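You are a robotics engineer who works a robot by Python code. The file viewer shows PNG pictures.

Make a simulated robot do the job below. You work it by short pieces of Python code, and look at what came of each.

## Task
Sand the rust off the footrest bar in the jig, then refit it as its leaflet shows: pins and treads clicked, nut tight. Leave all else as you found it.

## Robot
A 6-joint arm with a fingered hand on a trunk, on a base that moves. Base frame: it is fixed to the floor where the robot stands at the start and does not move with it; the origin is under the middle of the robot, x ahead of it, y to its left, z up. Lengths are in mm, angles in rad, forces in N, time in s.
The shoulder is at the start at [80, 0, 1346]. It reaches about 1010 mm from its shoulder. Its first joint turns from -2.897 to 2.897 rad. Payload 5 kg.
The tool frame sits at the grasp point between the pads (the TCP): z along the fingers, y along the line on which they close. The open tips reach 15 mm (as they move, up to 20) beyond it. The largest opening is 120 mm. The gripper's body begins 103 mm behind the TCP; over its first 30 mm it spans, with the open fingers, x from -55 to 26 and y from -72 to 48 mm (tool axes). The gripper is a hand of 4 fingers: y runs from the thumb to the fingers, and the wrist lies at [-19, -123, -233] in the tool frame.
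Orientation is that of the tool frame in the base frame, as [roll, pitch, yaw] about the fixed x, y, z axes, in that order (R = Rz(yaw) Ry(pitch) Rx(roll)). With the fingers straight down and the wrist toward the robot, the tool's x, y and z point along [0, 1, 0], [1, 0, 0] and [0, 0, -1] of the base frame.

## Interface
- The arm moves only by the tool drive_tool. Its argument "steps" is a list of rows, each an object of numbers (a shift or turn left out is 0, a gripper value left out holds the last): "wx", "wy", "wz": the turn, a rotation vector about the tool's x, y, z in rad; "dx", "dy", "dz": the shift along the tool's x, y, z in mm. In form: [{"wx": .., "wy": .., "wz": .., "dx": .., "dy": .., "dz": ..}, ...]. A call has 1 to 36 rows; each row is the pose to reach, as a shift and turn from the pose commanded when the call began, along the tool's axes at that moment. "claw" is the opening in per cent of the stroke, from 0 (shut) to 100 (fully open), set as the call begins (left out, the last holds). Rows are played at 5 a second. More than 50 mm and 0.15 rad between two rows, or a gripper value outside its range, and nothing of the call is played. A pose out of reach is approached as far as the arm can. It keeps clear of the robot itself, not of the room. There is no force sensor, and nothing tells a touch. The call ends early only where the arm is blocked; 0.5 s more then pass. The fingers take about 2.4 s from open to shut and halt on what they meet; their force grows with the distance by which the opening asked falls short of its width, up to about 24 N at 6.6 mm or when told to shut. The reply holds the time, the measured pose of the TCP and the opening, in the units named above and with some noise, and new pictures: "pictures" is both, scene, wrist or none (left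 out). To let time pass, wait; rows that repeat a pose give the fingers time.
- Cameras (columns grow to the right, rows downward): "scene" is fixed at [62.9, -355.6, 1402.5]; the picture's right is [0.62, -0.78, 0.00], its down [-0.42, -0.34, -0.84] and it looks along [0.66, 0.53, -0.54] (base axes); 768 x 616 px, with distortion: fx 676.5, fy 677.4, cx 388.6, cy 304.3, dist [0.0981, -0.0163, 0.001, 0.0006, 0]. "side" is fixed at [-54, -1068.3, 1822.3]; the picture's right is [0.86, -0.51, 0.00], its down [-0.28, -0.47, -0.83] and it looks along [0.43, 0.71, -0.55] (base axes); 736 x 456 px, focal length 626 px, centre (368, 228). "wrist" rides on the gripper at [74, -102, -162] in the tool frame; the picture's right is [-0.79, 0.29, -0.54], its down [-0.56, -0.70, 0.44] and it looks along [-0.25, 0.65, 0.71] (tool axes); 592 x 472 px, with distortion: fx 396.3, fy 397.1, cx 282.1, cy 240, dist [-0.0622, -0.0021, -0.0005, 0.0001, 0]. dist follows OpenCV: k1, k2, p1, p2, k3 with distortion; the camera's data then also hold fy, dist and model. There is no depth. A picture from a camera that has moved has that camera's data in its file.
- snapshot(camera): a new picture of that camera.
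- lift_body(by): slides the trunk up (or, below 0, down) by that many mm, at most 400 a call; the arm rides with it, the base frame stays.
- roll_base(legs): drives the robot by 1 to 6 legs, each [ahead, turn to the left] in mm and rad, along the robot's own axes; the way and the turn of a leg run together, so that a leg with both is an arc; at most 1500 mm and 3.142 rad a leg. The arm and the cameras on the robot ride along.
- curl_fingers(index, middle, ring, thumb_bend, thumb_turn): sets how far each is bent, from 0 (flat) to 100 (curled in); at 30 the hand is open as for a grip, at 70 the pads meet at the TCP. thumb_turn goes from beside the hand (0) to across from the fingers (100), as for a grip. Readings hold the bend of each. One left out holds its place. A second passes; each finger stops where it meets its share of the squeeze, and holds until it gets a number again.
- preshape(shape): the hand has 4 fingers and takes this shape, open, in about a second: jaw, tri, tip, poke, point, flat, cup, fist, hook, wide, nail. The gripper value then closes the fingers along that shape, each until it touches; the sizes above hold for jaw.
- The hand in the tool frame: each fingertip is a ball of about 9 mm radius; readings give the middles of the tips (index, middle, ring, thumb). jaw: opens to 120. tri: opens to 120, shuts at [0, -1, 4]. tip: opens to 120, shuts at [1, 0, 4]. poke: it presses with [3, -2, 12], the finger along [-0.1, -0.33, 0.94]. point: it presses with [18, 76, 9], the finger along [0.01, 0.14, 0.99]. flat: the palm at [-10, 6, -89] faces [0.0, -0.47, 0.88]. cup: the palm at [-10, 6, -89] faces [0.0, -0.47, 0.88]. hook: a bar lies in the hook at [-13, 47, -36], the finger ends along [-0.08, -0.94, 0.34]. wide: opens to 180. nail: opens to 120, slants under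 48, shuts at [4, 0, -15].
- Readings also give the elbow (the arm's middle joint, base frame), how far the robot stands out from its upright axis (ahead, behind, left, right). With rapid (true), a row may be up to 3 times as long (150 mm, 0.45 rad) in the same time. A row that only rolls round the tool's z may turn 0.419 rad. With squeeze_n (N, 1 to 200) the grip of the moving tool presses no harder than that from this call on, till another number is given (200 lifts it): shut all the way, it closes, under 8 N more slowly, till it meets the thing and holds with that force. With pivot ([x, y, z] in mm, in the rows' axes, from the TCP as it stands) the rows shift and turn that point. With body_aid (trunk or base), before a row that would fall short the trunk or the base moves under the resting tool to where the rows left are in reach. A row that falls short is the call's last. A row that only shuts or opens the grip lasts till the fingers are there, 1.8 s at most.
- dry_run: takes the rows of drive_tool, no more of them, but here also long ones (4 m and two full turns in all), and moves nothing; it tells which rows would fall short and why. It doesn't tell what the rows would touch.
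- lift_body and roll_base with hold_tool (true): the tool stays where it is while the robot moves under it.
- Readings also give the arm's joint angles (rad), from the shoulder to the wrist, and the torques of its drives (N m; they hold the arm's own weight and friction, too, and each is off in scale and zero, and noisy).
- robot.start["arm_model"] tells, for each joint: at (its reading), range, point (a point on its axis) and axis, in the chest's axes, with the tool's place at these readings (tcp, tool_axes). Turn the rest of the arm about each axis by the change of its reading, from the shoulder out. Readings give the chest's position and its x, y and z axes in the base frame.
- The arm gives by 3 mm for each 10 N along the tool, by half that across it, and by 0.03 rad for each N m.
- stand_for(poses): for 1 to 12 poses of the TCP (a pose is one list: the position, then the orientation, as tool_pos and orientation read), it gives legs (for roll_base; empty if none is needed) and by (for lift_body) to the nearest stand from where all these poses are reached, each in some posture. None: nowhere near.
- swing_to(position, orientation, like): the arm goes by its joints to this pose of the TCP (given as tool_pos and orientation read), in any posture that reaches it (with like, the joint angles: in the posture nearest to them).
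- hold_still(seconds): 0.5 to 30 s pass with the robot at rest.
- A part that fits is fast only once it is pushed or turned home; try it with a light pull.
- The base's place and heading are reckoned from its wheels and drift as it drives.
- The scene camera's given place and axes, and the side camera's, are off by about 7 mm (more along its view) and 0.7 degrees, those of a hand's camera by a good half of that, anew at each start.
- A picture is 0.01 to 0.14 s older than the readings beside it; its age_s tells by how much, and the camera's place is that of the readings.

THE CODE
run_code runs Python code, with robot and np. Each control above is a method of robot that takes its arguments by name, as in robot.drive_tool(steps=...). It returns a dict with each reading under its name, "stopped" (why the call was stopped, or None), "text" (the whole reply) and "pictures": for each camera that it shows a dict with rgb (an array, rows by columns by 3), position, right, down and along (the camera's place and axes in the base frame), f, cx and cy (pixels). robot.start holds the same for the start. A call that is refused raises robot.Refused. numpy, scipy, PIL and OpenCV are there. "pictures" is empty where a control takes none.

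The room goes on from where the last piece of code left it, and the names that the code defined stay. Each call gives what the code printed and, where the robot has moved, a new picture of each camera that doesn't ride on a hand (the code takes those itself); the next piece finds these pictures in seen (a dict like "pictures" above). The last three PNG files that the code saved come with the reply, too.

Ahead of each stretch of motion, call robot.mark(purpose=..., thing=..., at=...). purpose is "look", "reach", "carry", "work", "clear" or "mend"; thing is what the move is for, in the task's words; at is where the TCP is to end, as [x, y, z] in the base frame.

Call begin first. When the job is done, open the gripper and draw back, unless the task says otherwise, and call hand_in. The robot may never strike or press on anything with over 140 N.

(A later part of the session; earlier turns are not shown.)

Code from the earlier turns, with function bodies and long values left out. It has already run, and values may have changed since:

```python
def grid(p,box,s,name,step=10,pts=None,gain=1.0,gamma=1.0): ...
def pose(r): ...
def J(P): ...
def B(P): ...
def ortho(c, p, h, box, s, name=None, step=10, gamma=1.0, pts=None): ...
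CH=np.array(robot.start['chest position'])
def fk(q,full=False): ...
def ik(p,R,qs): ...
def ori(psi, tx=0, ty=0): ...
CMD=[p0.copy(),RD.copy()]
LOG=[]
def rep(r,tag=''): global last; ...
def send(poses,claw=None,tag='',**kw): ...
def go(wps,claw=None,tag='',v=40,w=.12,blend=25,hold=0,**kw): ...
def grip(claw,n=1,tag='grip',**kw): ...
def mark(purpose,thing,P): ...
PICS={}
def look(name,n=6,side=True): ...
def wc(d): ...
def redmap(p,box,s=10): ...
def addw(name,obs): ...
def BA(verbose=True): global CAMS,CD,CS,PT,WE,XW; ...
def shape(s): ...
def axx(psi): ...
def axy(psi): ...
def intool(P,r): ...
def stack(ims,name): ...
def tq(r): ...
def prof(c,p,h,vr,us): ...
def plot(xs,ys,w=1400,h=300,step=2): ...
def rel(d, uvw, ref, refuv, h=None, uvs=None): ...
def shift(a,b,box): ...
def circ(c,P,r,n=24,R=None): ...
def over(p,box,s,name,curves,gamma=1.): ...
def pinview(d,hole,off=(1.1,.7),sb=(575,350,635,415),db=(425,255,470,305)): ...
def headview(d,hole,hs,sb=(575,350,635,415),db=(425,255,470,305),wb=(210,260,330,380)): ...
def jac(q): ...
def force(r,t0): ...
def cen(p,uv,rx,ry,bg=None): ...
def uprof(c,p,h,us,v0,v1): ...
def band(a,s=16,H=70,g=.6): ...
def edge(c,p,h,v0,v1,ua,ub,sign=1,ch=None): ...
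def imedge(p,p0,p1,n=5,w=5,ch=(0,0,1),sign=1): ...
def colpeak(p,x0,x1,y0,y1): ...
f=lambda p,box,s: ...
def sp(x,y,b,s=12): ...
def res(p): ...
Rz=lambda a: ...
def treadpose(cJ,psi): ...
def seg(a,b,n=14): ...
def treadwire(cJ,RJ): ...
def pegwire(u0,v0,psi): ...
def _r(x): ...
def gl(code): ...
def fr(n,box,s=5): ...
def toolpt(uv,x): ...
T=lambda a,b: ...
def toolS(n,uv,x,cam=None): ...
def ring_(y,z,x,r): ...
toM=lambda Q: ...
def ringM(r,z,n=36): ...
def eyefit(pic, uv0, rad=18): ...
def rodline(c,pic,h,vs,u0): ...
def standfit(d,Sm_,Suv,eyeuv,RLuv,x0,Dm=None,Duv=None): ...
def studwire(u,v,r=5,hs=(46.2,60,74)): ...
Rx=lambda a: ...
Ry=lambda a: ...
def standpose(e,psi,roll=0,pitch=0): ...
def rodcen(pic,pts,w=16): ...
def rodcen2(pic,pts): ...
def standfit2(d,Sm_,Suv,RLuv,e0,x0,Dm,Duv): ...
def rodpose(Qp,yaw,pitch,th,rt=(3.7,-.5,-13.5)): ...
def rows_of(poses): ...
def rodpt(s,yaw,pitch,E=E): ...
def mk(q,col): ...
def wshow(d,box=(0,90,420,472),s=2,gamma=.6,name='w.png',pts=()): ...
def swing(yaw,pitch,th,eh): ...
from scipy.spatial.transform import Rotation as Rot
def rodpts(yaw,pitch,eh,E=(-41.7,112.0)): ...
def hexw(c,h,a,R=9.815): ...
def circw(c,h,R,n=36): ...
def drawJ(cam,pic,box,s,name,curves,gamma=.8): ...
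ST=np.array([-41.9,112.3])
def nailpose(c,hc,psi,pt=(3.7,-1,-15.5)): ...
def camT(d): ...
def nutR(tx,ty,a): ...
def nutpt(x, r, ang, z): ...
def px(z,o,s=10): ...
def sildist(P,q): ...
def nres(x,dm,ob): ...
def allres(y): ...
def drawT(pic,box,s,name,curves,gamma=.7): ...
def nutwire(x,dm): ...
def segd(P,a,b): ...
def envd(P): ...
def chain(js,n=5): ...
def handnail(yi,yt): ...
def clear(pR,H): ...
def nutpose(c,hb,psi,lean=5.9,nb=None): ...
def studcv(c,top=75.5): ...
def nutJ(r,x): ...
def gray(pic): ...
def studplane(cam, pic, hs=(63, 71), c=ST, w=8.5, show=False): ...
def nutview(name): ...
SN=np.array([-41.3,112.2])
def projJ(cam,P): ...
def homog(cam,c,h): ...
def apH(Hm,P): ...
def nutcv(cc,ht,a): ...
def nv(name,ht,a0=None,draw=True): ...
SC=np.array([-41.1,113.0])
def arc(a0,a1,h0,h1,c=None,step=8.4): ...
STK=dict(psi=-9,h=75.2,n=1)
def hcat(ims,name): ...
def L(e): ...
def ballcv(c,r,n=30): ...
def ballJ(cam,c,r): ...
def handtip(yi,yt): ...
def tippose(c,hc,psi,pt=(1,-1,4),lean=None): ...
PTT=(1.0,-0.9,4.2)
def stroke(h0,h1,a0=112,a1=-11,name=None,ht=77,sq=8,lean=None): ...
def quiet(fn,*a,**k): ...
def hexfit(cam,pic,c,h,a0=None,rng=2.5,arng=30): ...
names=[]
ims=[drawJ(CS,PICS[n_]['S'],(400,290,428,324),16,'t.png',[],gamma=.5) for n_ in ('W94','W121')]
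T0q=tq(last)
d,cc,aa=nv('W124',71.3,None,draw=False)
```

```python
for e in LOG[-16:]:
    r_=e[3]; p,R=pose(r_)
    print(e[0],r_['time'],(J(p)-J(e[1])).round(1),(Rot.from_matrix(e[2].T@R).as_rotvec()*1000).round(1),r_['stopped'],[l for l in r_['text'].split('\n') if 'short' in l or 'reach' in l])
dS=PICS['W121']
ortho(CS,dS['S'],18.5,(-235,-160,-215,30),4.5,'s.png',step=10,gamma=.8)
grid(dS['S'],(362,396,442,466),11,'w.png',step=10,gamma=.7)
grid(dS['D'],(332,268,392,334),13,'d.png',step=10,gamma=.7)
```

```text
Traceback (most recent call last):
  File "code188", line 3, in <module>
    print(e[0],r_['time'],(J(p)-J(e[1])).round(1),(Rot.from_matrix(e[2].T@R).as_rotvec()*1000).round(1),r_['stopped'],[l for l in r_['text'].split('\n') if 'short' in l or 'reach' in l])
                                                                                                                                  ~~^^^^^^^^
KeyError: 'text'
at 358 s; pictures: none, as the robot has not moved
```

```python
for e in LOG[-20:]:
    r_=e[3]; p,R=pose(r_)
    print(e[0],r_['time'],(J(p)-J(e[1])).round(1),(Rot.from_matrix(e[2].T@R).as_rotvec()*1000).round(1),r_.get('stopped'),r_['joint angles'] if 'joint angles' in r_ else r_.get('joint_angles'))
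print(last.keys())
dS=PICS['W121']
ortho(CS,dS['S'],18.5,(-235,-160,-215,30),4.5,'s.png',step=10,gamma=.8)
grid(dS['S'],(362,396,442,466),11,'w.png',step=10,gamma=.7)
grid(dS['D'],(332,268,392,334),13,'d.png',step=10,gamma=.7)
```

```text
back 311.3 [ 0.  -1.7  0.9] [-2.5  0.9 -2. ] None [-0.056, 1.045, 0.0, 0.464, 0.576, -1.621, -1.752]
grip 312.6 [ 0.3 -1.4  0.6] [-1.5  0.   0. ] None [-0.056, 1.045, 0.0, 0.468, 0.576, -1.62, -1.751]
turn 316.2 [ 0.3 -0.9  0.5] [-3.5  6.3  5.4] None [-0.267, 0.55, 0.0, 1.421, -0.298, -1.459, 0.518]
open 317.7 [-1.   0.8 -0.1] [-5.5  3.2  3.6] None [-0.269, 0.55, 0.0, 1.421, -0.3, -1.461, 0.517]
back 321.4 [-0.3 -1.8 -1.2] [ 1.3  5.  -0.4] None [-0.063, 1.082, 0.0, 0.389, 0.56, -1.6, -1.794]
grip 322.7 [ 0.2 -1.5 -0.8] [-0.7  3.1  1.7] None [-0.063, 1.08, 0.0, 0.393, 0.56, -1.6, -1.794]
turn 326.3 [-0.8 -1.2  0.2] [1.3 1.1 1.2] None [-0.26, 0.559, 0.0, 1.412, -0.279, -1.468, 0.492]
open 327.8 [-2.5  0.  -0.8] [-0.7 -0.9  1.3] None [-0.262, 0.555, 0.0, 1.415, -0.281, -1.47, 0.492]
back 331.6 [ 0.3 -0.2 -1.1] [-3.9  0.6 -4.7] None [-0.066, 1.108, 0.0, 0.333, 0.555, -1.583, -1.827]
grip 332.9 [ 0.8 -0.2 -0.6] [-3.9  0.8 -2.7] None [-0.065, 1.112, 0.0, 0.33, 0.555, -1.581, -1.827]
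turn 336.6 [ 0.4 -0.5 -0.2] [0.1 2.2 2.1] None [-0.258, 0.56, 0.0, 1.408, -0.278, -1.471, 0.492]
open 338.1 [-2.2  1.6 -1.1] [-0.9 -3.9  1.6] None [-0.264, 0.559, 0.0, 1.41, -0.283, -1.475, 0.494]
back 341.9 [-1.5 -1.1 -0.4] [-4.9  0.5 19.8] None [-0.066, 1.15, 0.0, 0.241, 0.552, -1.553, -1.881]
grip 343.4 [ 0.2 -1.8 -1.1] [-4.9  0.6 20.8] None [-0.066, 1.15, 0.0, 0.241, 0.552, -1.552, -1.88]
turn 347.4 [-0.3 -2.5  1.6] [-6.9 -0.8 16.5] None [-0.271, 0.562, 0.0, 1.405, -0.312, -1.482, 0.545]
open 348.9 [-2.  -1.   1.7] [-7.9 -2.8 16.6] None [-0.271, 0.56, 0.0, 1.407, -0.312, -1.484, 0.546]
back 353.0 [-0.2 -1.1  0.8] [ 0.1 -1.1 11.9] None [-0.068, 1.157, 0.0, 0.232, 0.548, -1.552, -1.887]
back 354.6 [ 0.1 -2.   1.1] [-2.9 -0.6 17.9] None [-0.056, 0.744, 0.0, 1.073, 0.511, -1.555, -1.077]
grip 356.1 [ 0.4 -1.8  1.1] [-3.9 -1.7 17. ] None [-0.056, 0.745, 0.0, 1.07, 0.511, -1.553, -1.08]
turn 357.9 [-0.2 -0.6  1.5] [-6.   1.7  8.8] None [-0.11, 0.593, 0.0, 1.351, 0.257, -1.428, -0.45]
dict_keys(['stopped', 'text', 'time', 'tool_pos', 'orientation', 'gripper_width', 'shape', 'bend', 'fingertips', 'joint angles', 'joint torques', 'elbow', "joints allow a turn about the tool's z of", 'trunk travel left (down, up)', 'robot x, y, heading', 'stands out', 'chest position', 'chest axes', 'pictures'])
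at 358 s; pictures: s.png, w.png, d.png
```

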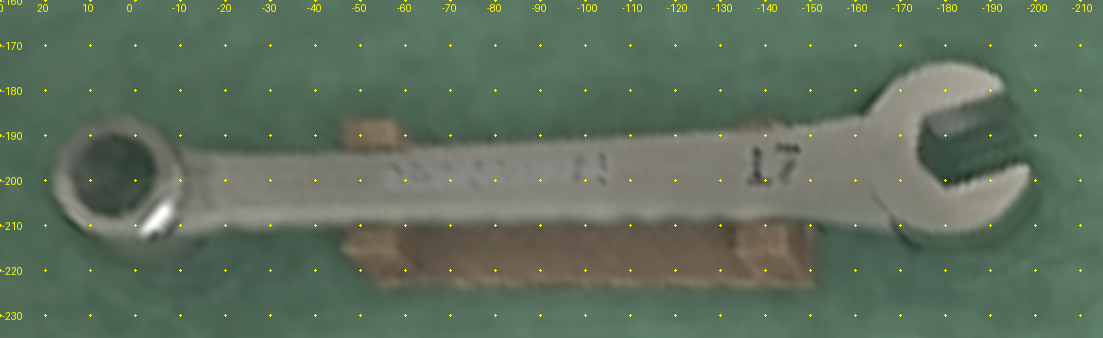

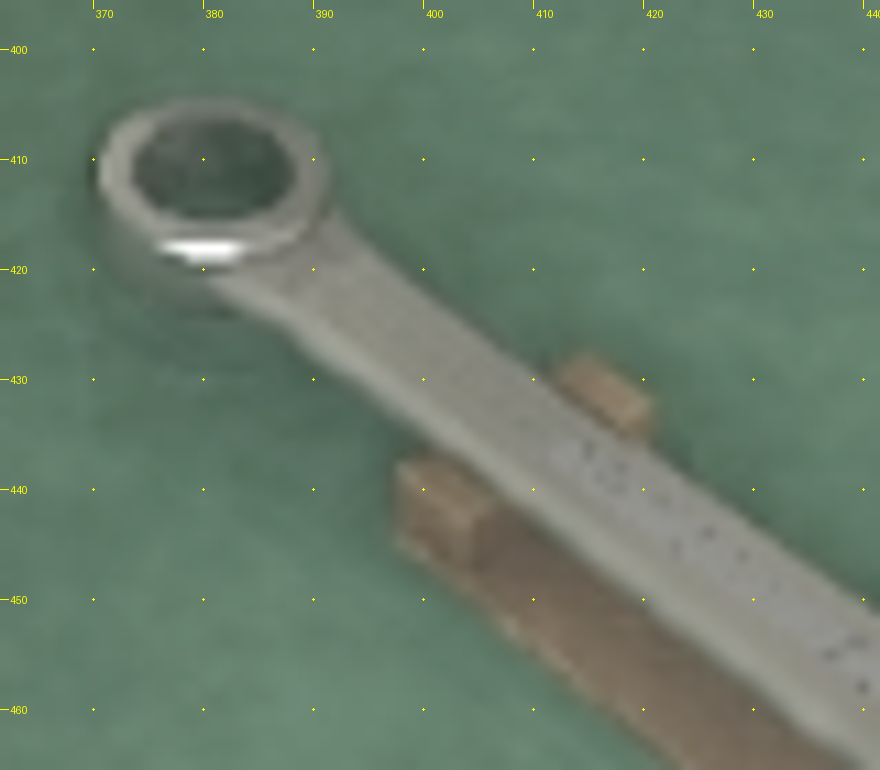

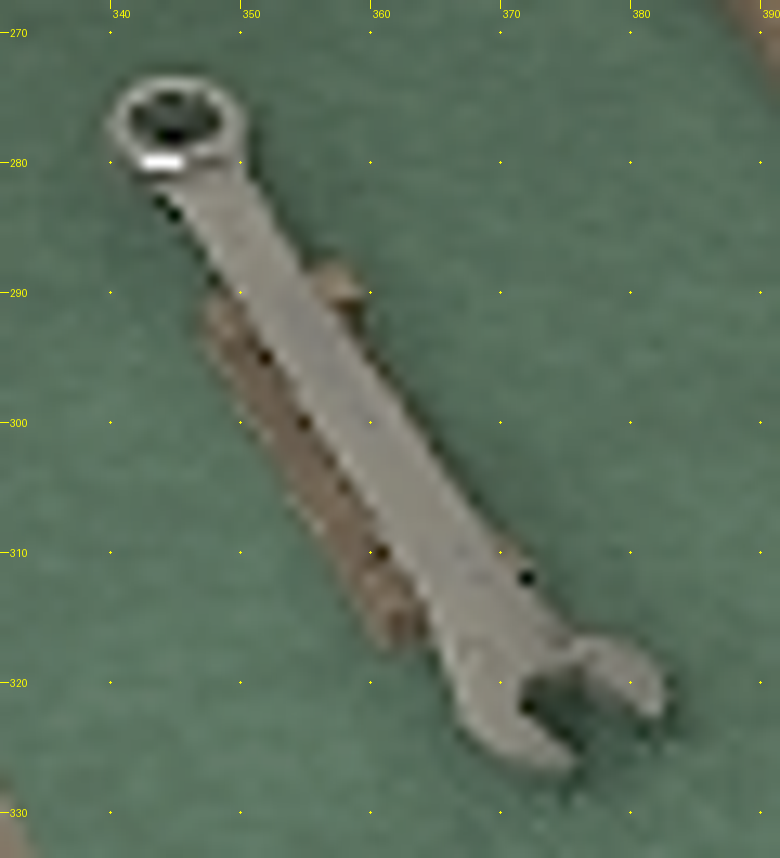

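```python
CMD[0]=B(J(CMD[0])+np.array([0,-0.7,1.5])); CMD[1]=CMD[1]@Rot.from_rotvec([-.003,-.003,.015]).as_matrix()
LEV=110.
def spanpose(al,hc=68,c=None,ring=(LEV,-1,4.2),lean=0,pitch=0):
    c=SN if c is None else c
    R=ori(al-270)@Rot.from_rotvec([-np.radians(lean),np.radians(pitch),0]).as_matrix()
    return (B(np.array([c[0],c[1],hc]))-R@np.array(ring),R)
pg=B(np.array([-197.9,-108,21.5]))
seq=[(B(np.array([-120,0,100.])),ori(20)),(pg,ori(1.6)),(pg+[0,0,80],ori(-10))]+[spanpose(a) for a in (240,220,200,190,180,170,160,150,140,130)]
print(robot.dry_run(steps=rows_of(seq))['text'])
def handtri(yi,yt):
    H=chain([((0,yt,16.5),2,'tnail'),((0,yt,3.3),9.5,'ttip'),((0,yt-8,-11),11.5,'tIP'),((0,-42,-48),13.5,'tMCP'),((0,-45,-110),17,'tbase')])
    for x,n in ((11,'i'),(-11,'m')):
        H+=chain([((x,yi-3,17),2,n+'nail'),((x,yi,4.6),9,n+'tip'),((x,yi+12,-6),9.5,n+'DIP'),((x,yi*.6+30,-33),10.5,n+'PIP'),((x,25,-85),12,n+'MCP')])
    return H+chain([((-33,-6,-48),10,'rDIP'),((-33,28,-36),10.5,'rPIP'),((-35,22,-85),12,'rMCP')])
for a in (260,255,250,245,240,230,180,140,130,120): print(a,clear(spanpose(a),handtri(15,-16)))
```

```text
would fall short: row 6, 7, 8, 9, 10, 11, 12, 13 (row 6: joint 5 at its end (1 is at the shoulder); short by 3.0 mm and 0.035 rad; no clear posture reaches the last pose from here; it does with the tool turned by [0.262, -0.454, 0.0] rad about the base axes; with body_aid the robot looks for a place from which the rows are in reach)
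fingertips at the last pose, as now bent (base frame): [[674.0, 224.0, 866.0], [681.0, 245.0, 940.0], [673.0, 265.0, 949.0], [697.0, 246.0, 868.0]]
260 (-3.5, 'rod', 'inail')
255 (2.3, 'rod', 'itip')
250 (8.2, 'rod', 'itip')
245 (14.0, 'rod', 'iDIP')
240 (19.9, 'rod', 'iDIP')
230 (33.2, 'rod', 'iDIP')
180 (74.0, 'board', 'itip')
140 (54.7, 'board', 'tnail')
130 (44.5, 'board', 'tnail')
120 (37.3, 'board', 'tnail')
at 358 s; pictures: scene, side
```

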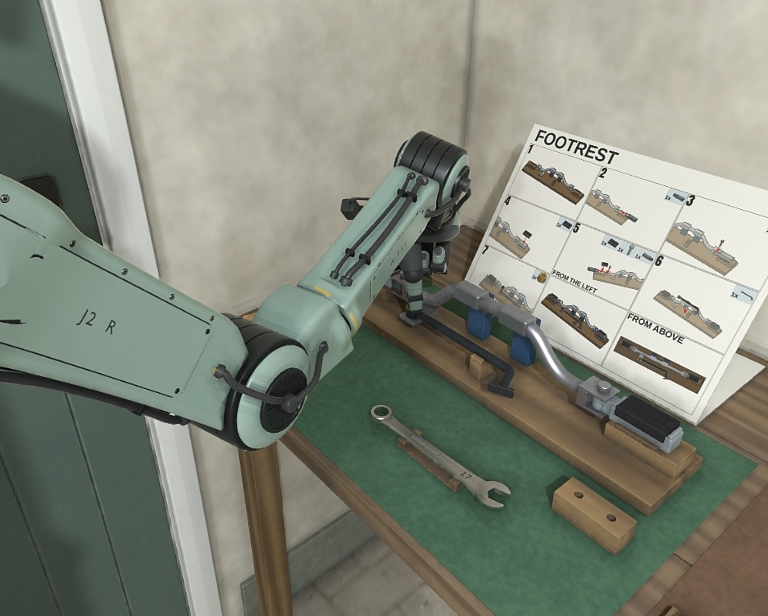

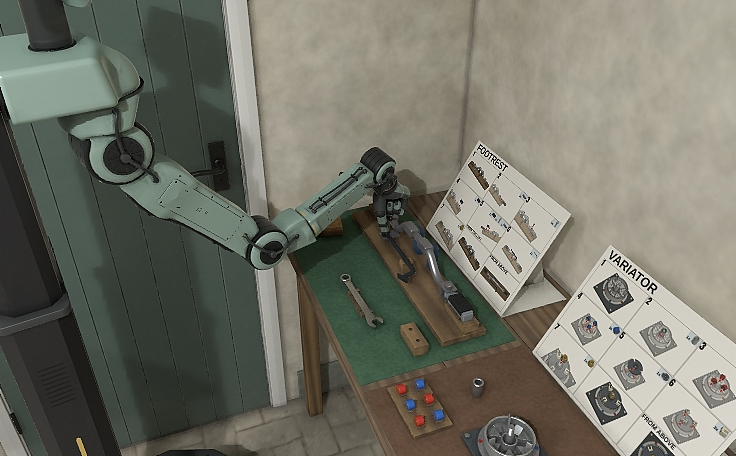

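```python
qn=np.array(last['joint angles']); p,R=pose(last)
o=ik(p,R,qn); print(o)
def solve(pR,q,dz=0):
    o=ik(pR[0]-np.array([0,0,dz]),pR[1],q); return o
def qof(o): return np.array(o[0] if isinstance(o,tuple) else o)
for dz in (0,100,200,-100):
    print('trunk',dz); q=qn.copy()
    for a in (300,280,260,245,230,215,200,185,170,155):
        o=solve(spanpose(a),q,dz); q=qof(o)
        if a<=245: print('  ring',a,q.round(2),o[1:] if isinstance(o,tuple) else '')
q=qn.copy()
for psi in (40,30,60,90,110,120,130,140,150):
    R=ori(psi); pR=(B(np.array([*SN,68]))-R@np.array([-100,-1,4.2]),R)
    o=solve(pR,q); q=qof(o); print('  open',psi+90,q.round(2),o[1:] if isinstance(o,tuple) else '')
```

```text
(array([-0.11,  0.6 ,  0.  ,  1.35,  0.26, -1.43, -0.45]), np.float64(2.6342711775950445e-13))
trunk 0
  ring 245 [-0.21  0.36  0.    1.69 -0.45 -1.58  0.7 ] (np.float64(3.9863404913269987e-13),)
  ring 230 [-0.3   0.38  0.    1.66 -0.59 -1.73  0.97] (np.float64(1.5694815697630767e-13),)
  ring 215 [-0.38  0.44  0.    1.58 -0.68 -1.88  1.24] (np.float64(3.2139916665025916e-13),)
  ring 200 [-0.43  0.51  0.    1.44 -0.71 -2.01  1.52] (np.float64(4.391465661236084),)
  ring 185 [-0.47  0.59  0.    1.26 -0.68 -2.01  1.83] (np.float64(33.348850660059135),)
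  ring 170 [-0.47  1.03  0.    0.41 -0.47 -2.01  2.33] (np.float64(30.475714027377958),)
  ring 155 [-0.47  1.08  0.    0.34 -0.32 -2.01  2.59] (np.float64(5.058689908003149),)
trunk 100
  ring 245 [-0.21  0.31  0.    1.48 -0.47 -1.33  0.82] (np.float64(2.1466076137033427e-13),)
  ring 230 [-0.3   0.33  0.    1.45 -0.59 -1.5   1.12] (np.float64(2.0875387680524064e-13),)
  ring 215 [-0.38  0.39  0.    1.36 -0.65 -1.67  1.41] (np.float64(1.8277504984728355e-13),)
  ring 200 [-0.43  0.48  0.    1.2  -0.64 -1.81  1.7 ] (np.float64(3.703470298903851e-13),)
  ring 185 [-0.47  0.62  0.    0.97 -0.58 -1.9   2.01] (np.float64(2.0483825367746506e-13),)
  ring 170 [-0.47  0.83  0.    0.58 -0.45 -1.88  2.36] (np.float64(1.851481259584713e-13),)
  ring 155 [-0.47  1.02  0.    0.21 -0.3  -1.73  2.66] (np.float64(17.191798224304208),)
trunk 200
  ring 245 [-0.21  0.32  0.    1.17 -0.52 -1.07  0.97] (np.float64(1.8033968870490732e-13),)
  ring 230 [-0.3   0.34  0.    1.13 -0.62 -1.25  1.3 ] (np.float64(6.89494852663912e-13),)
  ring 215 [-0.38  0.42  0.    1.02 -0.65 -1.42  1.6 ] (np.float64(1.239548016096439e-12),)
  ring 200 [-0.43  0.54  0.    0.81 -0.62 -1.54  1.9 ] (np.float64(2.1236078436321056e-12),)
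  ring 185 [-0.46  0.85  0.    0.21 -0.54 -1.45  2.29] (np.float64(0.5944067548729063),)
  ring 170 [-0.47  0.87  0.    0.21 -0.42 -1.49  2.49] (np.float64(24.04105504733741),)
  ring 155 [-0.46  0.9   0.    0.21 -0.29 -1.5   2.69] (np.float64(47.62360943536404),)
trunk -100
  ring 245 [-0.21  0.48  0.    1.83 -0.47 -1.81  0.58] (np.float64(2.59601657482213e-13),)
  ring 230 [-0.3   0.5   0.    1.8  -0.63 -1.93  0.82] (np.float64(2.0630178405375462e-13),)
  ring 215 [-0.38  0.51  0.    1.74 -0.76 -2.01  1.07] (np.float64(13.549220753460059),)
  ring 200 [-0.45  0.51  0.    1.67 -0.83 -2.01  1.34] (np.float64(45.31852240705406),)
  ring 185 [-0.5   0.55  0.    1.56 -0.83 -2.01  1.62] (np.float64(76.87569406640812),)
  ring 170 [-0.52  0.66  0.    1.31 -0.75 -2.01  1.96] (np.float64(103.80481114512075),)
  ring 155 [-0.46  1.35  0.    0.03 -0.32 -2.01  2.61] (np.float64(21.95349671450853),)
  open 130 [-0.28  0.45  0.    1.55  0.15 -1.37 -0.23] (np.float64(1.8514837534404702e-13),)
  open 120 [-0.32  0.48  0.    1.51  0.02 -1.34 -0.03] (np.float64(4.743019026074558e-13),)
  open 150 [-0.19  0.44  0.    1.57  0.4  -1.49 -0.62] (np.float64(1.1900848682073119e-13),)
  open 180 [-0.06  0.52  0.    1.44  0.64 -1.75 -1.16] (np.float64(4.52450260785875e-13),)
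  open 200 [-0.01  0.63  0.    1.25  0.68 -1.92 -1.52] (np.float64(7.927930208026204e-12),)
  open 210 [ 0.    0.7   0.    1.12  0.66 -1.98 -1.71] (np.float64(5.042670434921705e-10),)
  open 220 [ 0.01  0.79  0.    0.93  0.61 -2.01 -1.92] (np.float64(5.352102426019849),)
  open 230 [ 0.01  0.92  0.    0.68  0.53 -2.01 -2.15] (np.float64(5.847892845761528),)
  open 240 [-0.    1.04  0.    0.44  0.43 -1.97 -2.38] (np.float64(2.0299861521182705e-13),)
at 358 s; pictures: none, as the robot has not moved
```

```python
mark('clear','nut',J(CMD[0])+[0,0,100])
grip(24,1,tag='open')
print(last['gripper_width'],last['fingertips'])
p,R=pose(last); print('before',J(p).round(1),(J(p)-J(CMD[0])).round(1),(Rot.from_matrix(CMD[1].T@R).as_rotvec()*1000).round(1),last['chest position'])
assert last['gripper_width']>22
r=robot.lift_body(by=100)
last=r
CMD[0]=CMD[0]+np.array([0,0,100.])
p,R=pose(r); print('after',J(p).round(1),(J(p)-J(CMD[0])).round(1),(Rot.from_matrix(CMD[1].T@R).as_rotvec()*1000).round(1),r['chest position'],r['stopped'])
s1=robot.snapshot(camera='scene'); print(s1['pictures']['scene']['position'], PICS['W121']['S']['position'], s1['pictures']['scene']['along'], PICS['W121']['S']['along'])
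```

```text
open t 359.6 J [-40.66 111.9   75.81] psi 43.3 err [-1.14 -0.53 -1.81] rot(mrad) [-1.9  1.9 -2.9] w 31.0 stop None
 tips [[1.1, 24.9, 5.4], [-10.8, -4.6, -55.9], [-33.3, -8.3, -66.0], [-0.8, -25.4, 2.4]] bend [59.0, 93.0, 95.0, 59.0, 100.0]
31.0 [[1.1, 24.9, 5.4], [-10.8, -4.6, -55.9], [-33.3, -8.3, -66.0], [-0.8, -25.4, 2.4]]
before [-40.7 111.9  75.8] [-1.1 -0.5 -1.8] [-1.9  1.9 -2.9] [0.1, 0.3, 1345.6]
after [-40.2 112.  175.3] [-0.6 -0.4 -2.3] [-1.9  3.8 -5.1] [-0.4, -1.2, 1445.2] None
[  62.9 -355.6 1402.5] [  62.9 -355.6 1402.5] [ 0.66  0.53 -0.54] [ 0.66  0.53 -0.54]
at 361 s; pictures: scene, side
```

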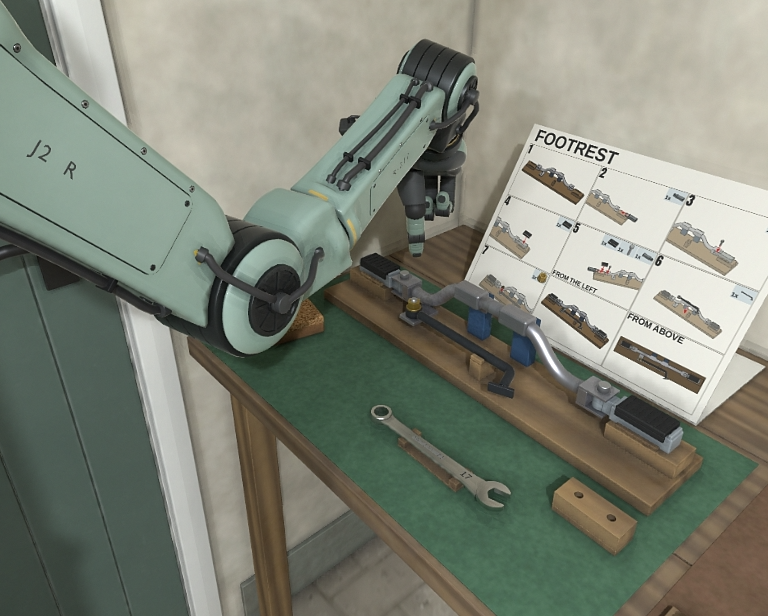

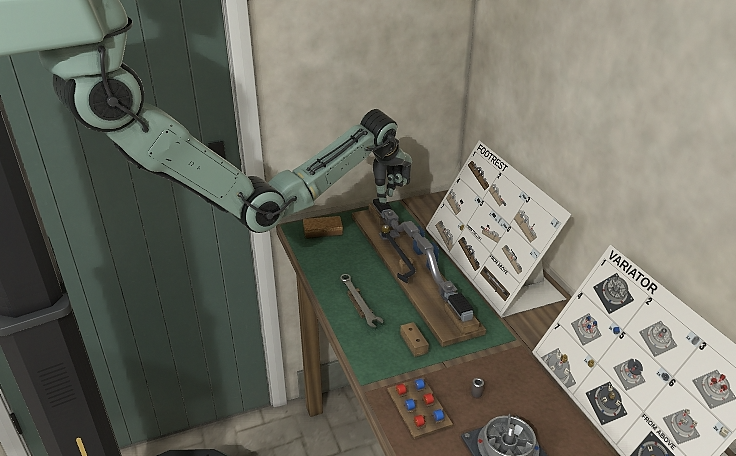

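```python
print(CH)
CH=np.array(CH,float)+np.array([0,0,100.])
print(np.round(fk(np.array(last['joint angles']))[0]-np.array(last['tool_pos']),1))
CMD[0]=CMD[0]+np.array([0,0,-1.5]); CMD[1]=CMD[1]@Rot.from_rotvec([0,0,-.004]).as_matrix()
GP=np.array([-197.9,-107.,21.5]); Rg=ori(1.6)
mark('reach','spanner',GP)
shape('tri')
r=go([(GP+[4,10,62],Rg),(GP+[0.5,1,30],Rg,20)],claw=30,tag='to spanner',v=45)
print(last['gripper_width'],last['fingertips'])
d=look('W125'); c=wc(d)
grid(d['W'],(0,60,420,472),2,'w.png',step=50,gamma=.7)
ortho(c,d['W'],18.5,(-235,-160,-140,30),6,'s.png',step=10,gamma=.8)
```

```text
[   0.2   -0.5 1346.6]
[-0.  -0.8  1.2]
shape tri t 362.2 J [-39.25 111.94 176.41] psi 43.4 err [ 0.27 -0.49  0.29] rot(mrad) [-1.9  3.8 -1.1] w 111.6 stop None
 tips [[10.4, 66.1, 5.1], [-12.8, 61.3, 5.1], [-32.7, -7.9, -65.1], [-0.4, -67.8, 3.3]] bend [31.0, 34.0, 95.0, 31.0, 97.0]
to spanner t 364.8 J [-199.68 -105.51   51.71] psi 1.0 err [-2.28  0.49  0.21] rot(mrad) [1.6 4.  9.9] w 36.7 stop None
36.7 [[11.3, 26.9, 4.8], [-11.5, 26.7, 4.0], [-32.7, -7.9, -65.1], [-0.1, -27.9, 2.4]]
at 365 s; pictures: scene, side, w.png, s.png
```

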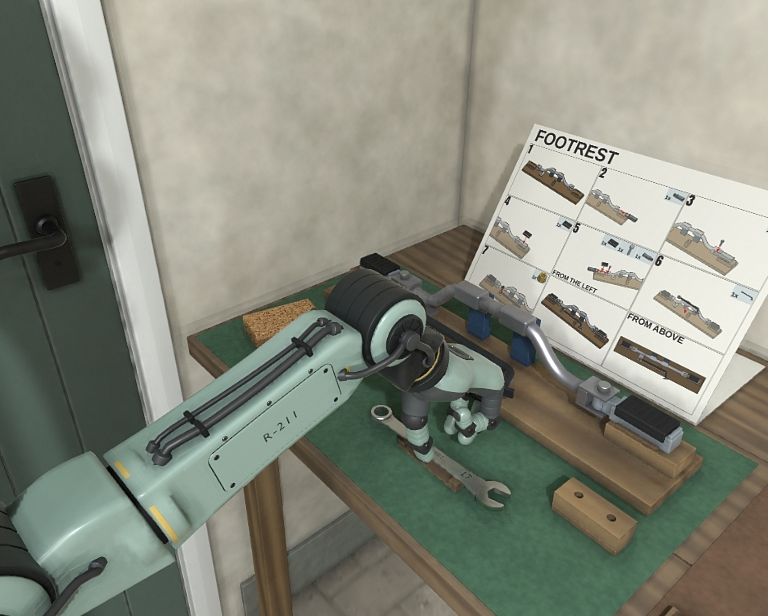

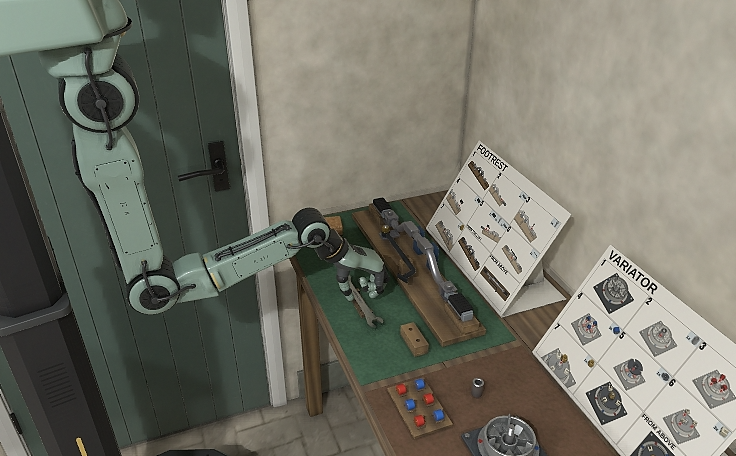

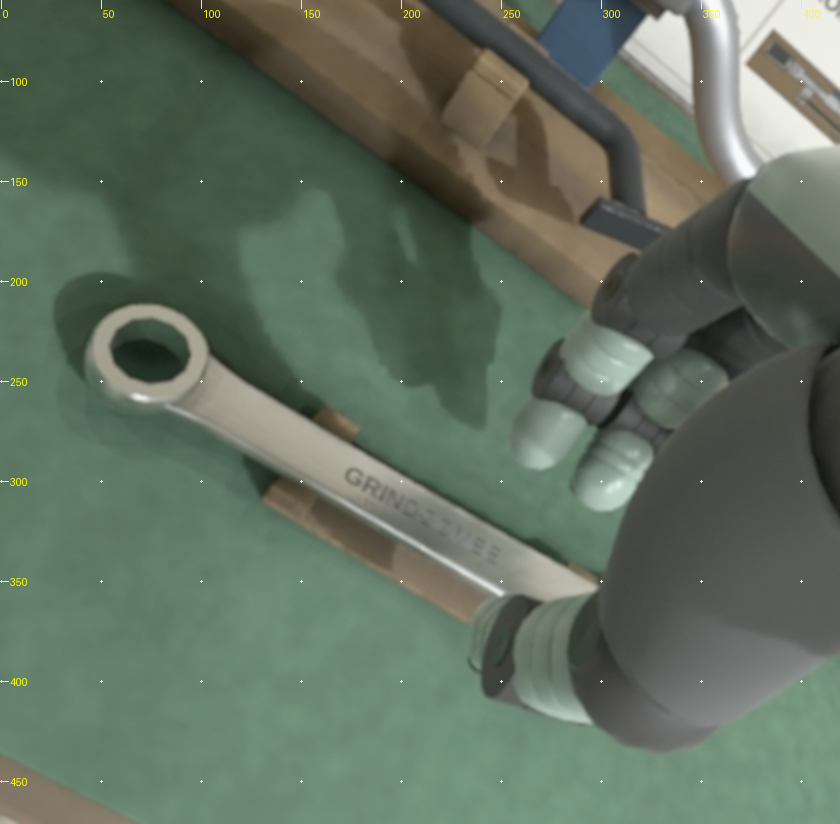

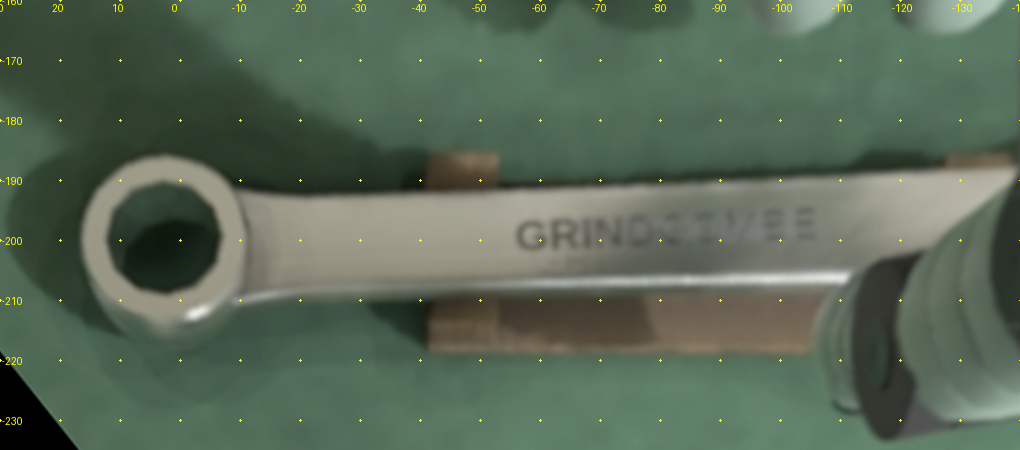

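```python
dS=PICS['W121']
ortho(CS,dS['S'],19.6,(-222,-168,-208,-148),15,'s.png',step=5,gamma=.8)
ortho(c,d['W'],21.3,(-220,-180,-20,20),18,'w.png',step=5,gamma=.8)
ortho(CS,dS['S'],21.3,(-220,-180,-20,20),18,'d.png',step=5,gamma=.8)
q=np.array(last['joint angles'])
for psi in (1.6,30,60,90,110,118,124,130):
    R=ori(psi); pR=(B(np.array([*SN,66]))-R@np.array([-110,-1,4.2]),R)
    o=solve(pR,q); q=qof(o); print('  open',psi+90,q.round(2),round(o[1],2))
```

```text
open 91.6 [-0.42  0.62  0.    0.97 -0.38 -1.05  0.66] 0.0
  open 120 [-0.34  0.43  0.    1.28  0.01 -1.06 -0.02] 0.0
  open 150 [-0.2   0.37  0.    1.37  0.41 -1.24 -0.71] 0.0
  open 180 [-0.06  0.45  0.    1.25  0.63 -1.54 -1.31] 0.0
  open 200 [-0.01  0.58  0.    1.04  0.64 -1.71 -1.68] 0.0
  open 208 [ 0.01  0.65  0.    0.91  0.62 -1.76 -1.84] 0.0
  open 214 [ 0.01  0.71  0.    0.8   0.59 -1.78 -1.96] 0.0
  open 220 [ 0.02  0.78  0.    0.66  0.55 -1.78 -2.09] 0.0
at 365 s; pictures: s.png, w.png, d.png
```

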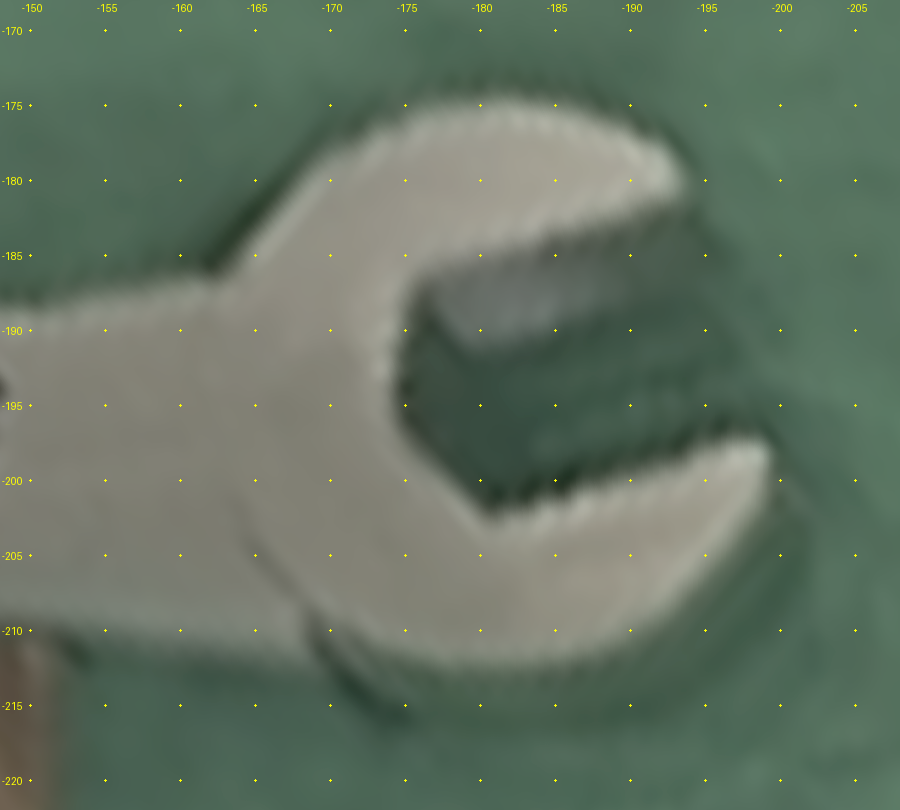

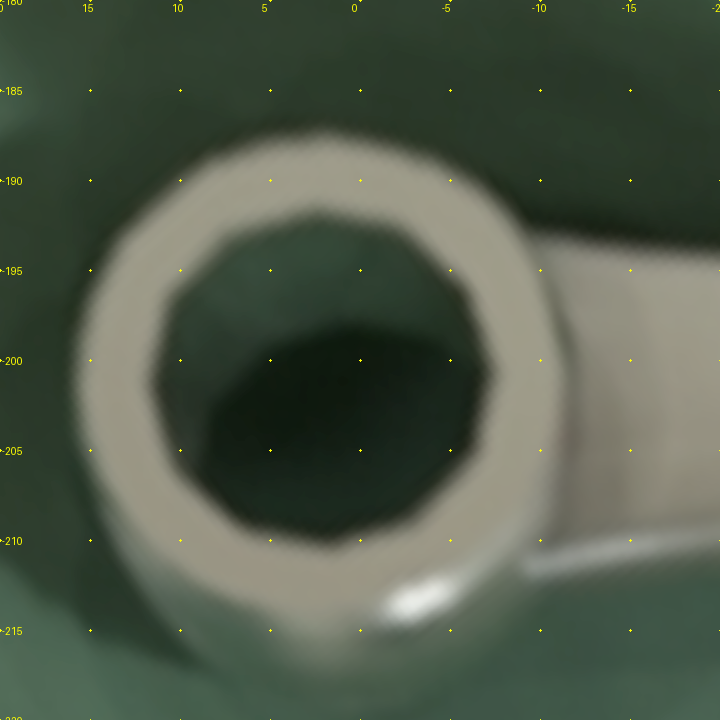

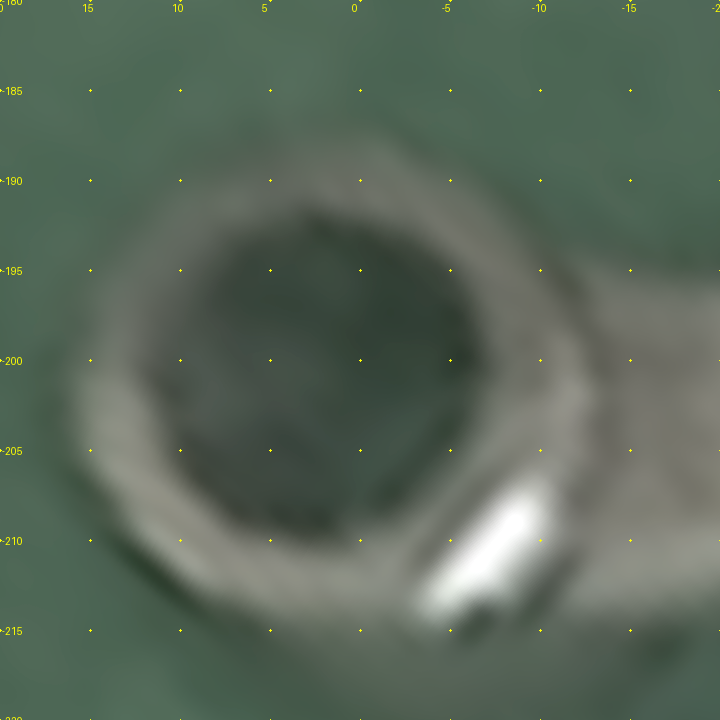

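```python
CMD[0]=B(J(CMD[0])+np.array([-0.9,0.7,0.3])); CMD[1]=CMD[1]@Rot.from_rotvec([0,0,.005]).as_matrix()
LS=3.0
def lori(psi,lean=LS,pitch=0): return ori(psi)@Rot.from_rotvec([-np.radians(lean),np.radians(pitch),0]).as_matrix()
Rg=lori(2.2); HP=np.array([-198.2+0.6,-74+0.8,17.2])
pg=B(HP)-Rg@np.array([0,-0.7,4.0]); print(J(pg))
mark('reach','spanner',J(pg))
r=go([(J(pg)+[0,-4,20],Rg,12),(J(pg)+[0,0,10],Rg,8)],claw=21,tag='down',blend=6)
T0q=tq(last)
d=look('W126'); c=wc(d); p,R=pose(last)
print(last['gripper_width'],last['fingertips'])
ortho(c,d['W'],18.5,(-235,-160,-120,30),6,'s.png',step=10,gamma=.8,pts=None)
print([J(p+R@np.array(t)).round(1) for t in last['fingertips']])
```

```text
[-197.11  -73.18   21.23]
down t 366.2 J [-198.45  -73.25   30.01] psi 2.0 err [-1.34 -0.07 -1.22] rot(mrad) [1.8 0.8 3.4] w 26.8 stop None
26.8 [[12.3, 20.9, 4.1], [-10.9, 21.1, 4.8], [-33.0, -7.6, -66.3], [0.5, -22.6, 3.2]]
[array([-177.8,  -60.2,   27. ]), array([-176.8,  -83.4,   26.3]), array([-208.2, -106.7,   95.8]), array([-220.9,  -73.5,   25.7])]
at 366 s; pictures: scene, side, s.png
```

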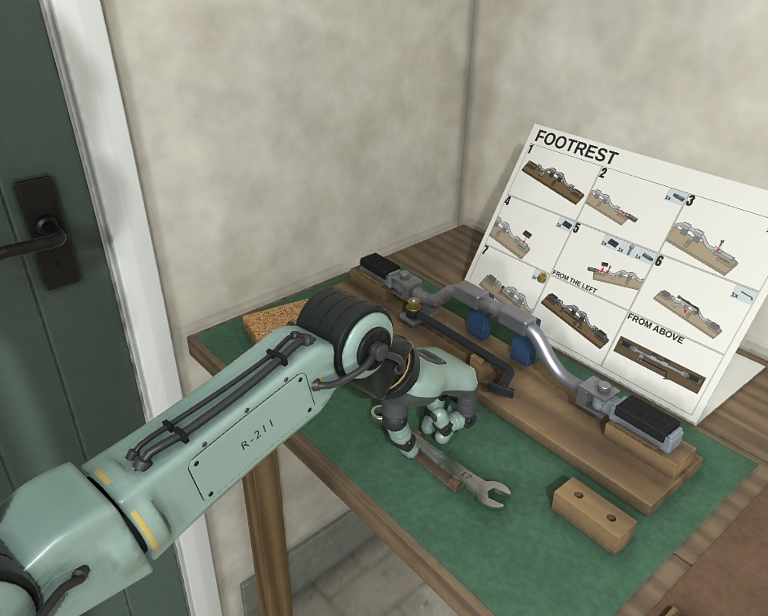

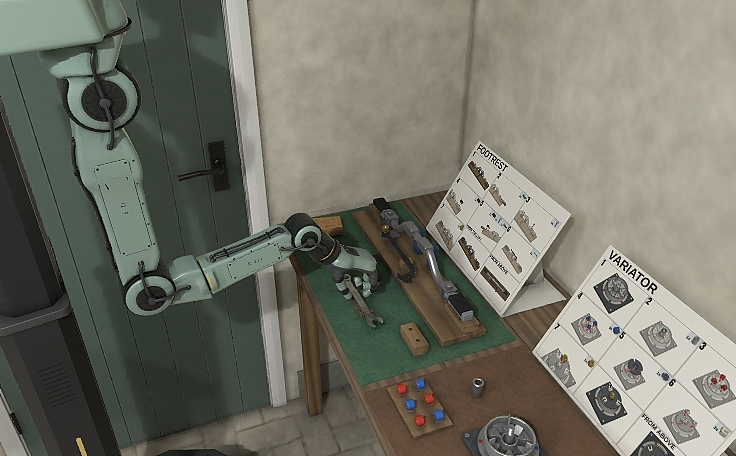

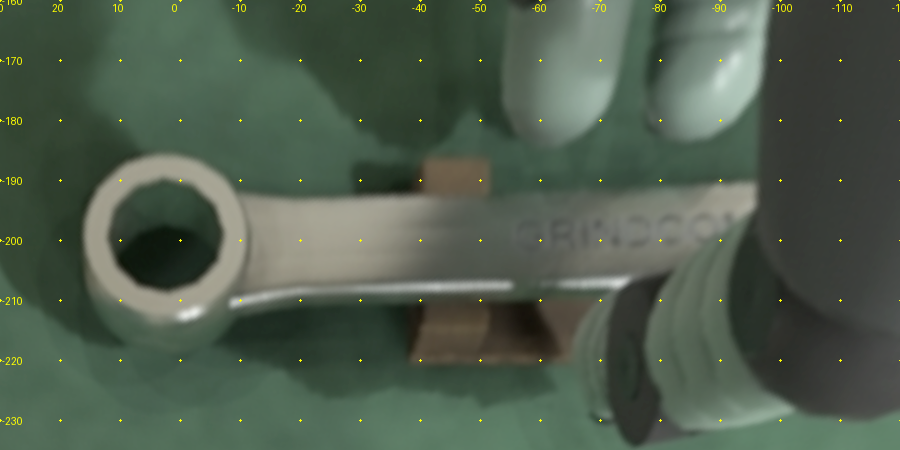

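```python
pq=J(pg)+np.array([0.1,-2.2,0.6])
r=go([(pq+[0,0,5],Rg,5),(pq,Rg,3)],tag='down',blend=2)
p,R=pose(last); print([J(p+R@np.array(t)).round(1) for t in last['fingertips']], force(last,T0q))
d=look('W127')
r=grip(0,1,squeeze_n=20)
p,R=pose(last); print([J(p+R@np.array(t)).round(1) for t in last['fingertips']], force(last,T0q))
d=look('W128'); c=wc(d)
ortho(c,d['W'],18.5,(-235,-160,-120,30),6,'s.png',step=10,gamma=.8)
grid(d['S'],(360,390,530,530),6,'d.png',step=20,gamma=.7)
print(shift(PICS['W121']['S'],d['S'],(470,476,515,512)))
```

```text
down t 367.1 J [-197.66  -75.55   22.21] psi 2.0 err [-0.65 -0.17  0.38] rot(mrad) [1.8 1.8 3.5] w 26.7 stop None
[array([-177. ,  -62.5,   19.2]), array([-176. ,  -85.7,   18.5]), array([-207.4, -109. ,   88. ]), array([-220.1,  -75.8,   17.9])] [ 1.8 -0.  -2.2]
grip t 368.2 J [-198.14  -75.13   21.71] psi 2.0 err [-1.13  0.26 -0.12] rot(mrad) [1.8 0.8 3.4] w 16.9 stop None
 tips [[11.3, 14.6, 4.4], [-12.0, 15.2, 4.1], [-32.9, -7.9, -68.0], [0.4, -15.9, 3.4]] bend [66.0, 66.0, 97.0, 64.0, 100.0]
[array([-183.7,  -63.3,   18.1]), array([-182.3,  -86.6,   18.4]), array([-208.3, -108.5,   89.2]), array([-213.8,  -75.3,   17.5])] [ 0.8  0.5 -1.4]
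(array([ 0.  , -0.12]), 0.9732092022895813)
at 368 s; pictures: scene, side, s.png, d.png
```

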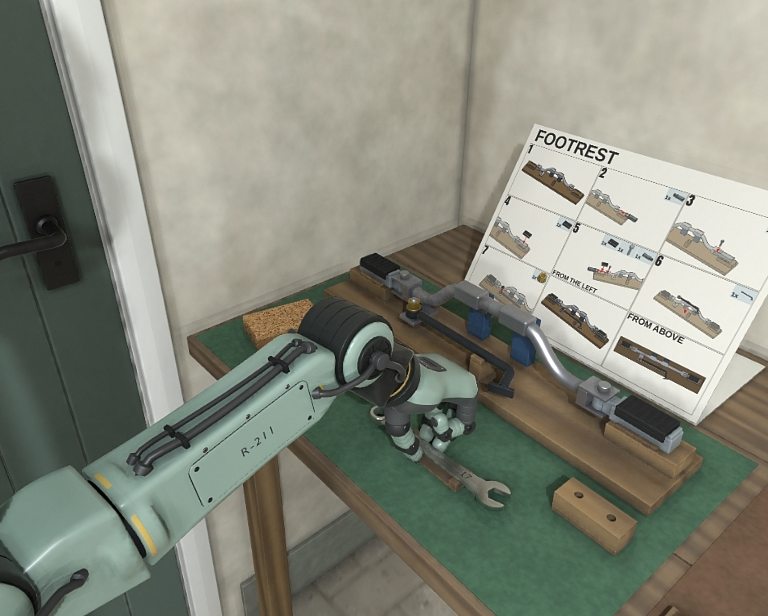

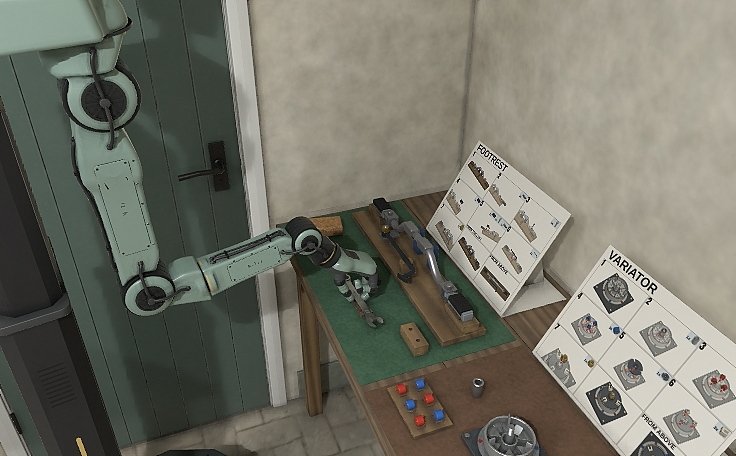

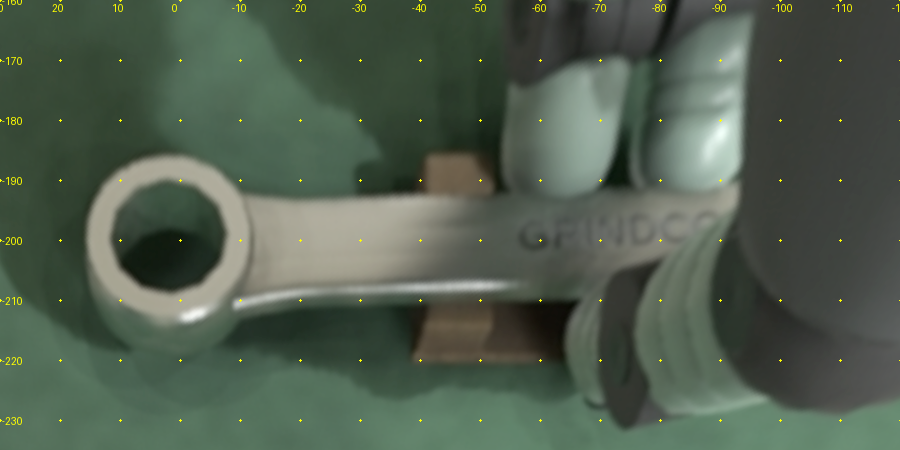

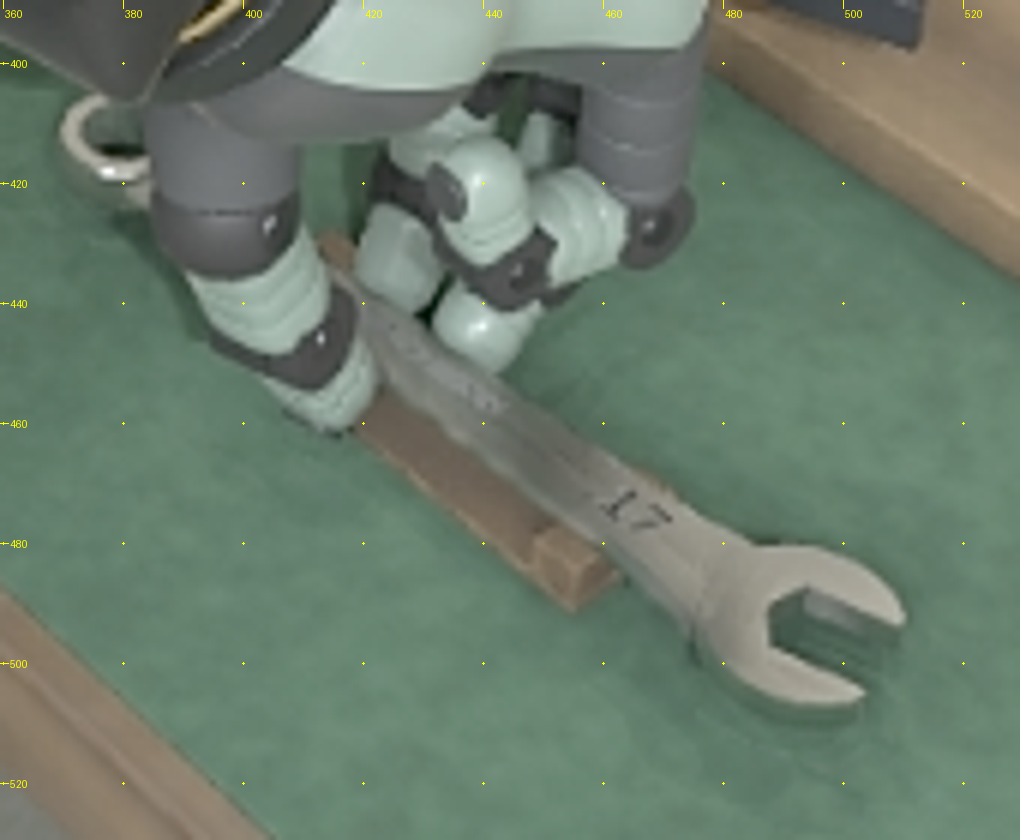

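```python
p128,R128=pose(last); PICK=(CMD[0].copy(),CMD[1].copy())
RINGJ=np.array([-201.0,2.1,15.8]); JAWJ=np.array([-193.5,-182.7,15.8])
RINGT=R128.T@(B(RINGJ)-p128); JAWT=R128.T@(B(JAWJ)-p128); print(RINGT.round(1),JAWT.round(1))
Rj=lori(124); mark('carry','spanner',J(B(np.array([*SN,66]))-Rj@JAWT))
r=go([(pq+[0,0,6],Rg,3),(pq+[0,0,30],Rg,10)],tag='lift',blend=2)
print(last['gripper_width'],last['fingertips'])
d=look('W129')
print(shift(PICS['W128']['W'],d['W'],(85,200,150,265)))
hcat([drawJ(wc(PICS[n_]),PICS[n_]['W'],(70,170,320,380),2,'t.png',[],gamma=.7) for n_ in ('W128','W129')],'w.png')
p,R=pose(last)
drawJ(CS,d['S'],(370,360,540,510),6,'d.png',[(circw(J(p+R@JAWT),J(p+R@JAWT)[2]+3.6,18.7),'red'),(circw(J(p+R@RINGT),J(p+R@RINGT)[2]+5.5,13.7),'red')],gamma=.7)
```

```text
[77.3 -0.5  6. ] [-107.7    0.6    5.8]
lift t 369.6 J [-199.62  -75.38   52.51] psi 1.9 err [-2.61  0.    0.68] rot(mrad) [1.8 1.7 5.5] w 15.7 stop None
15.7 [[11.3, 14.8, 3.4], [-10.6, 15.6, 3.7], [-33.2, -5.8, -77.5], [0.4, -15.9, 3.4]]
(array([ 0.38, -2.38]), 0.9095404744148254)
at 370 s; pictures: scene, side, t.png, w.png, d.png
```

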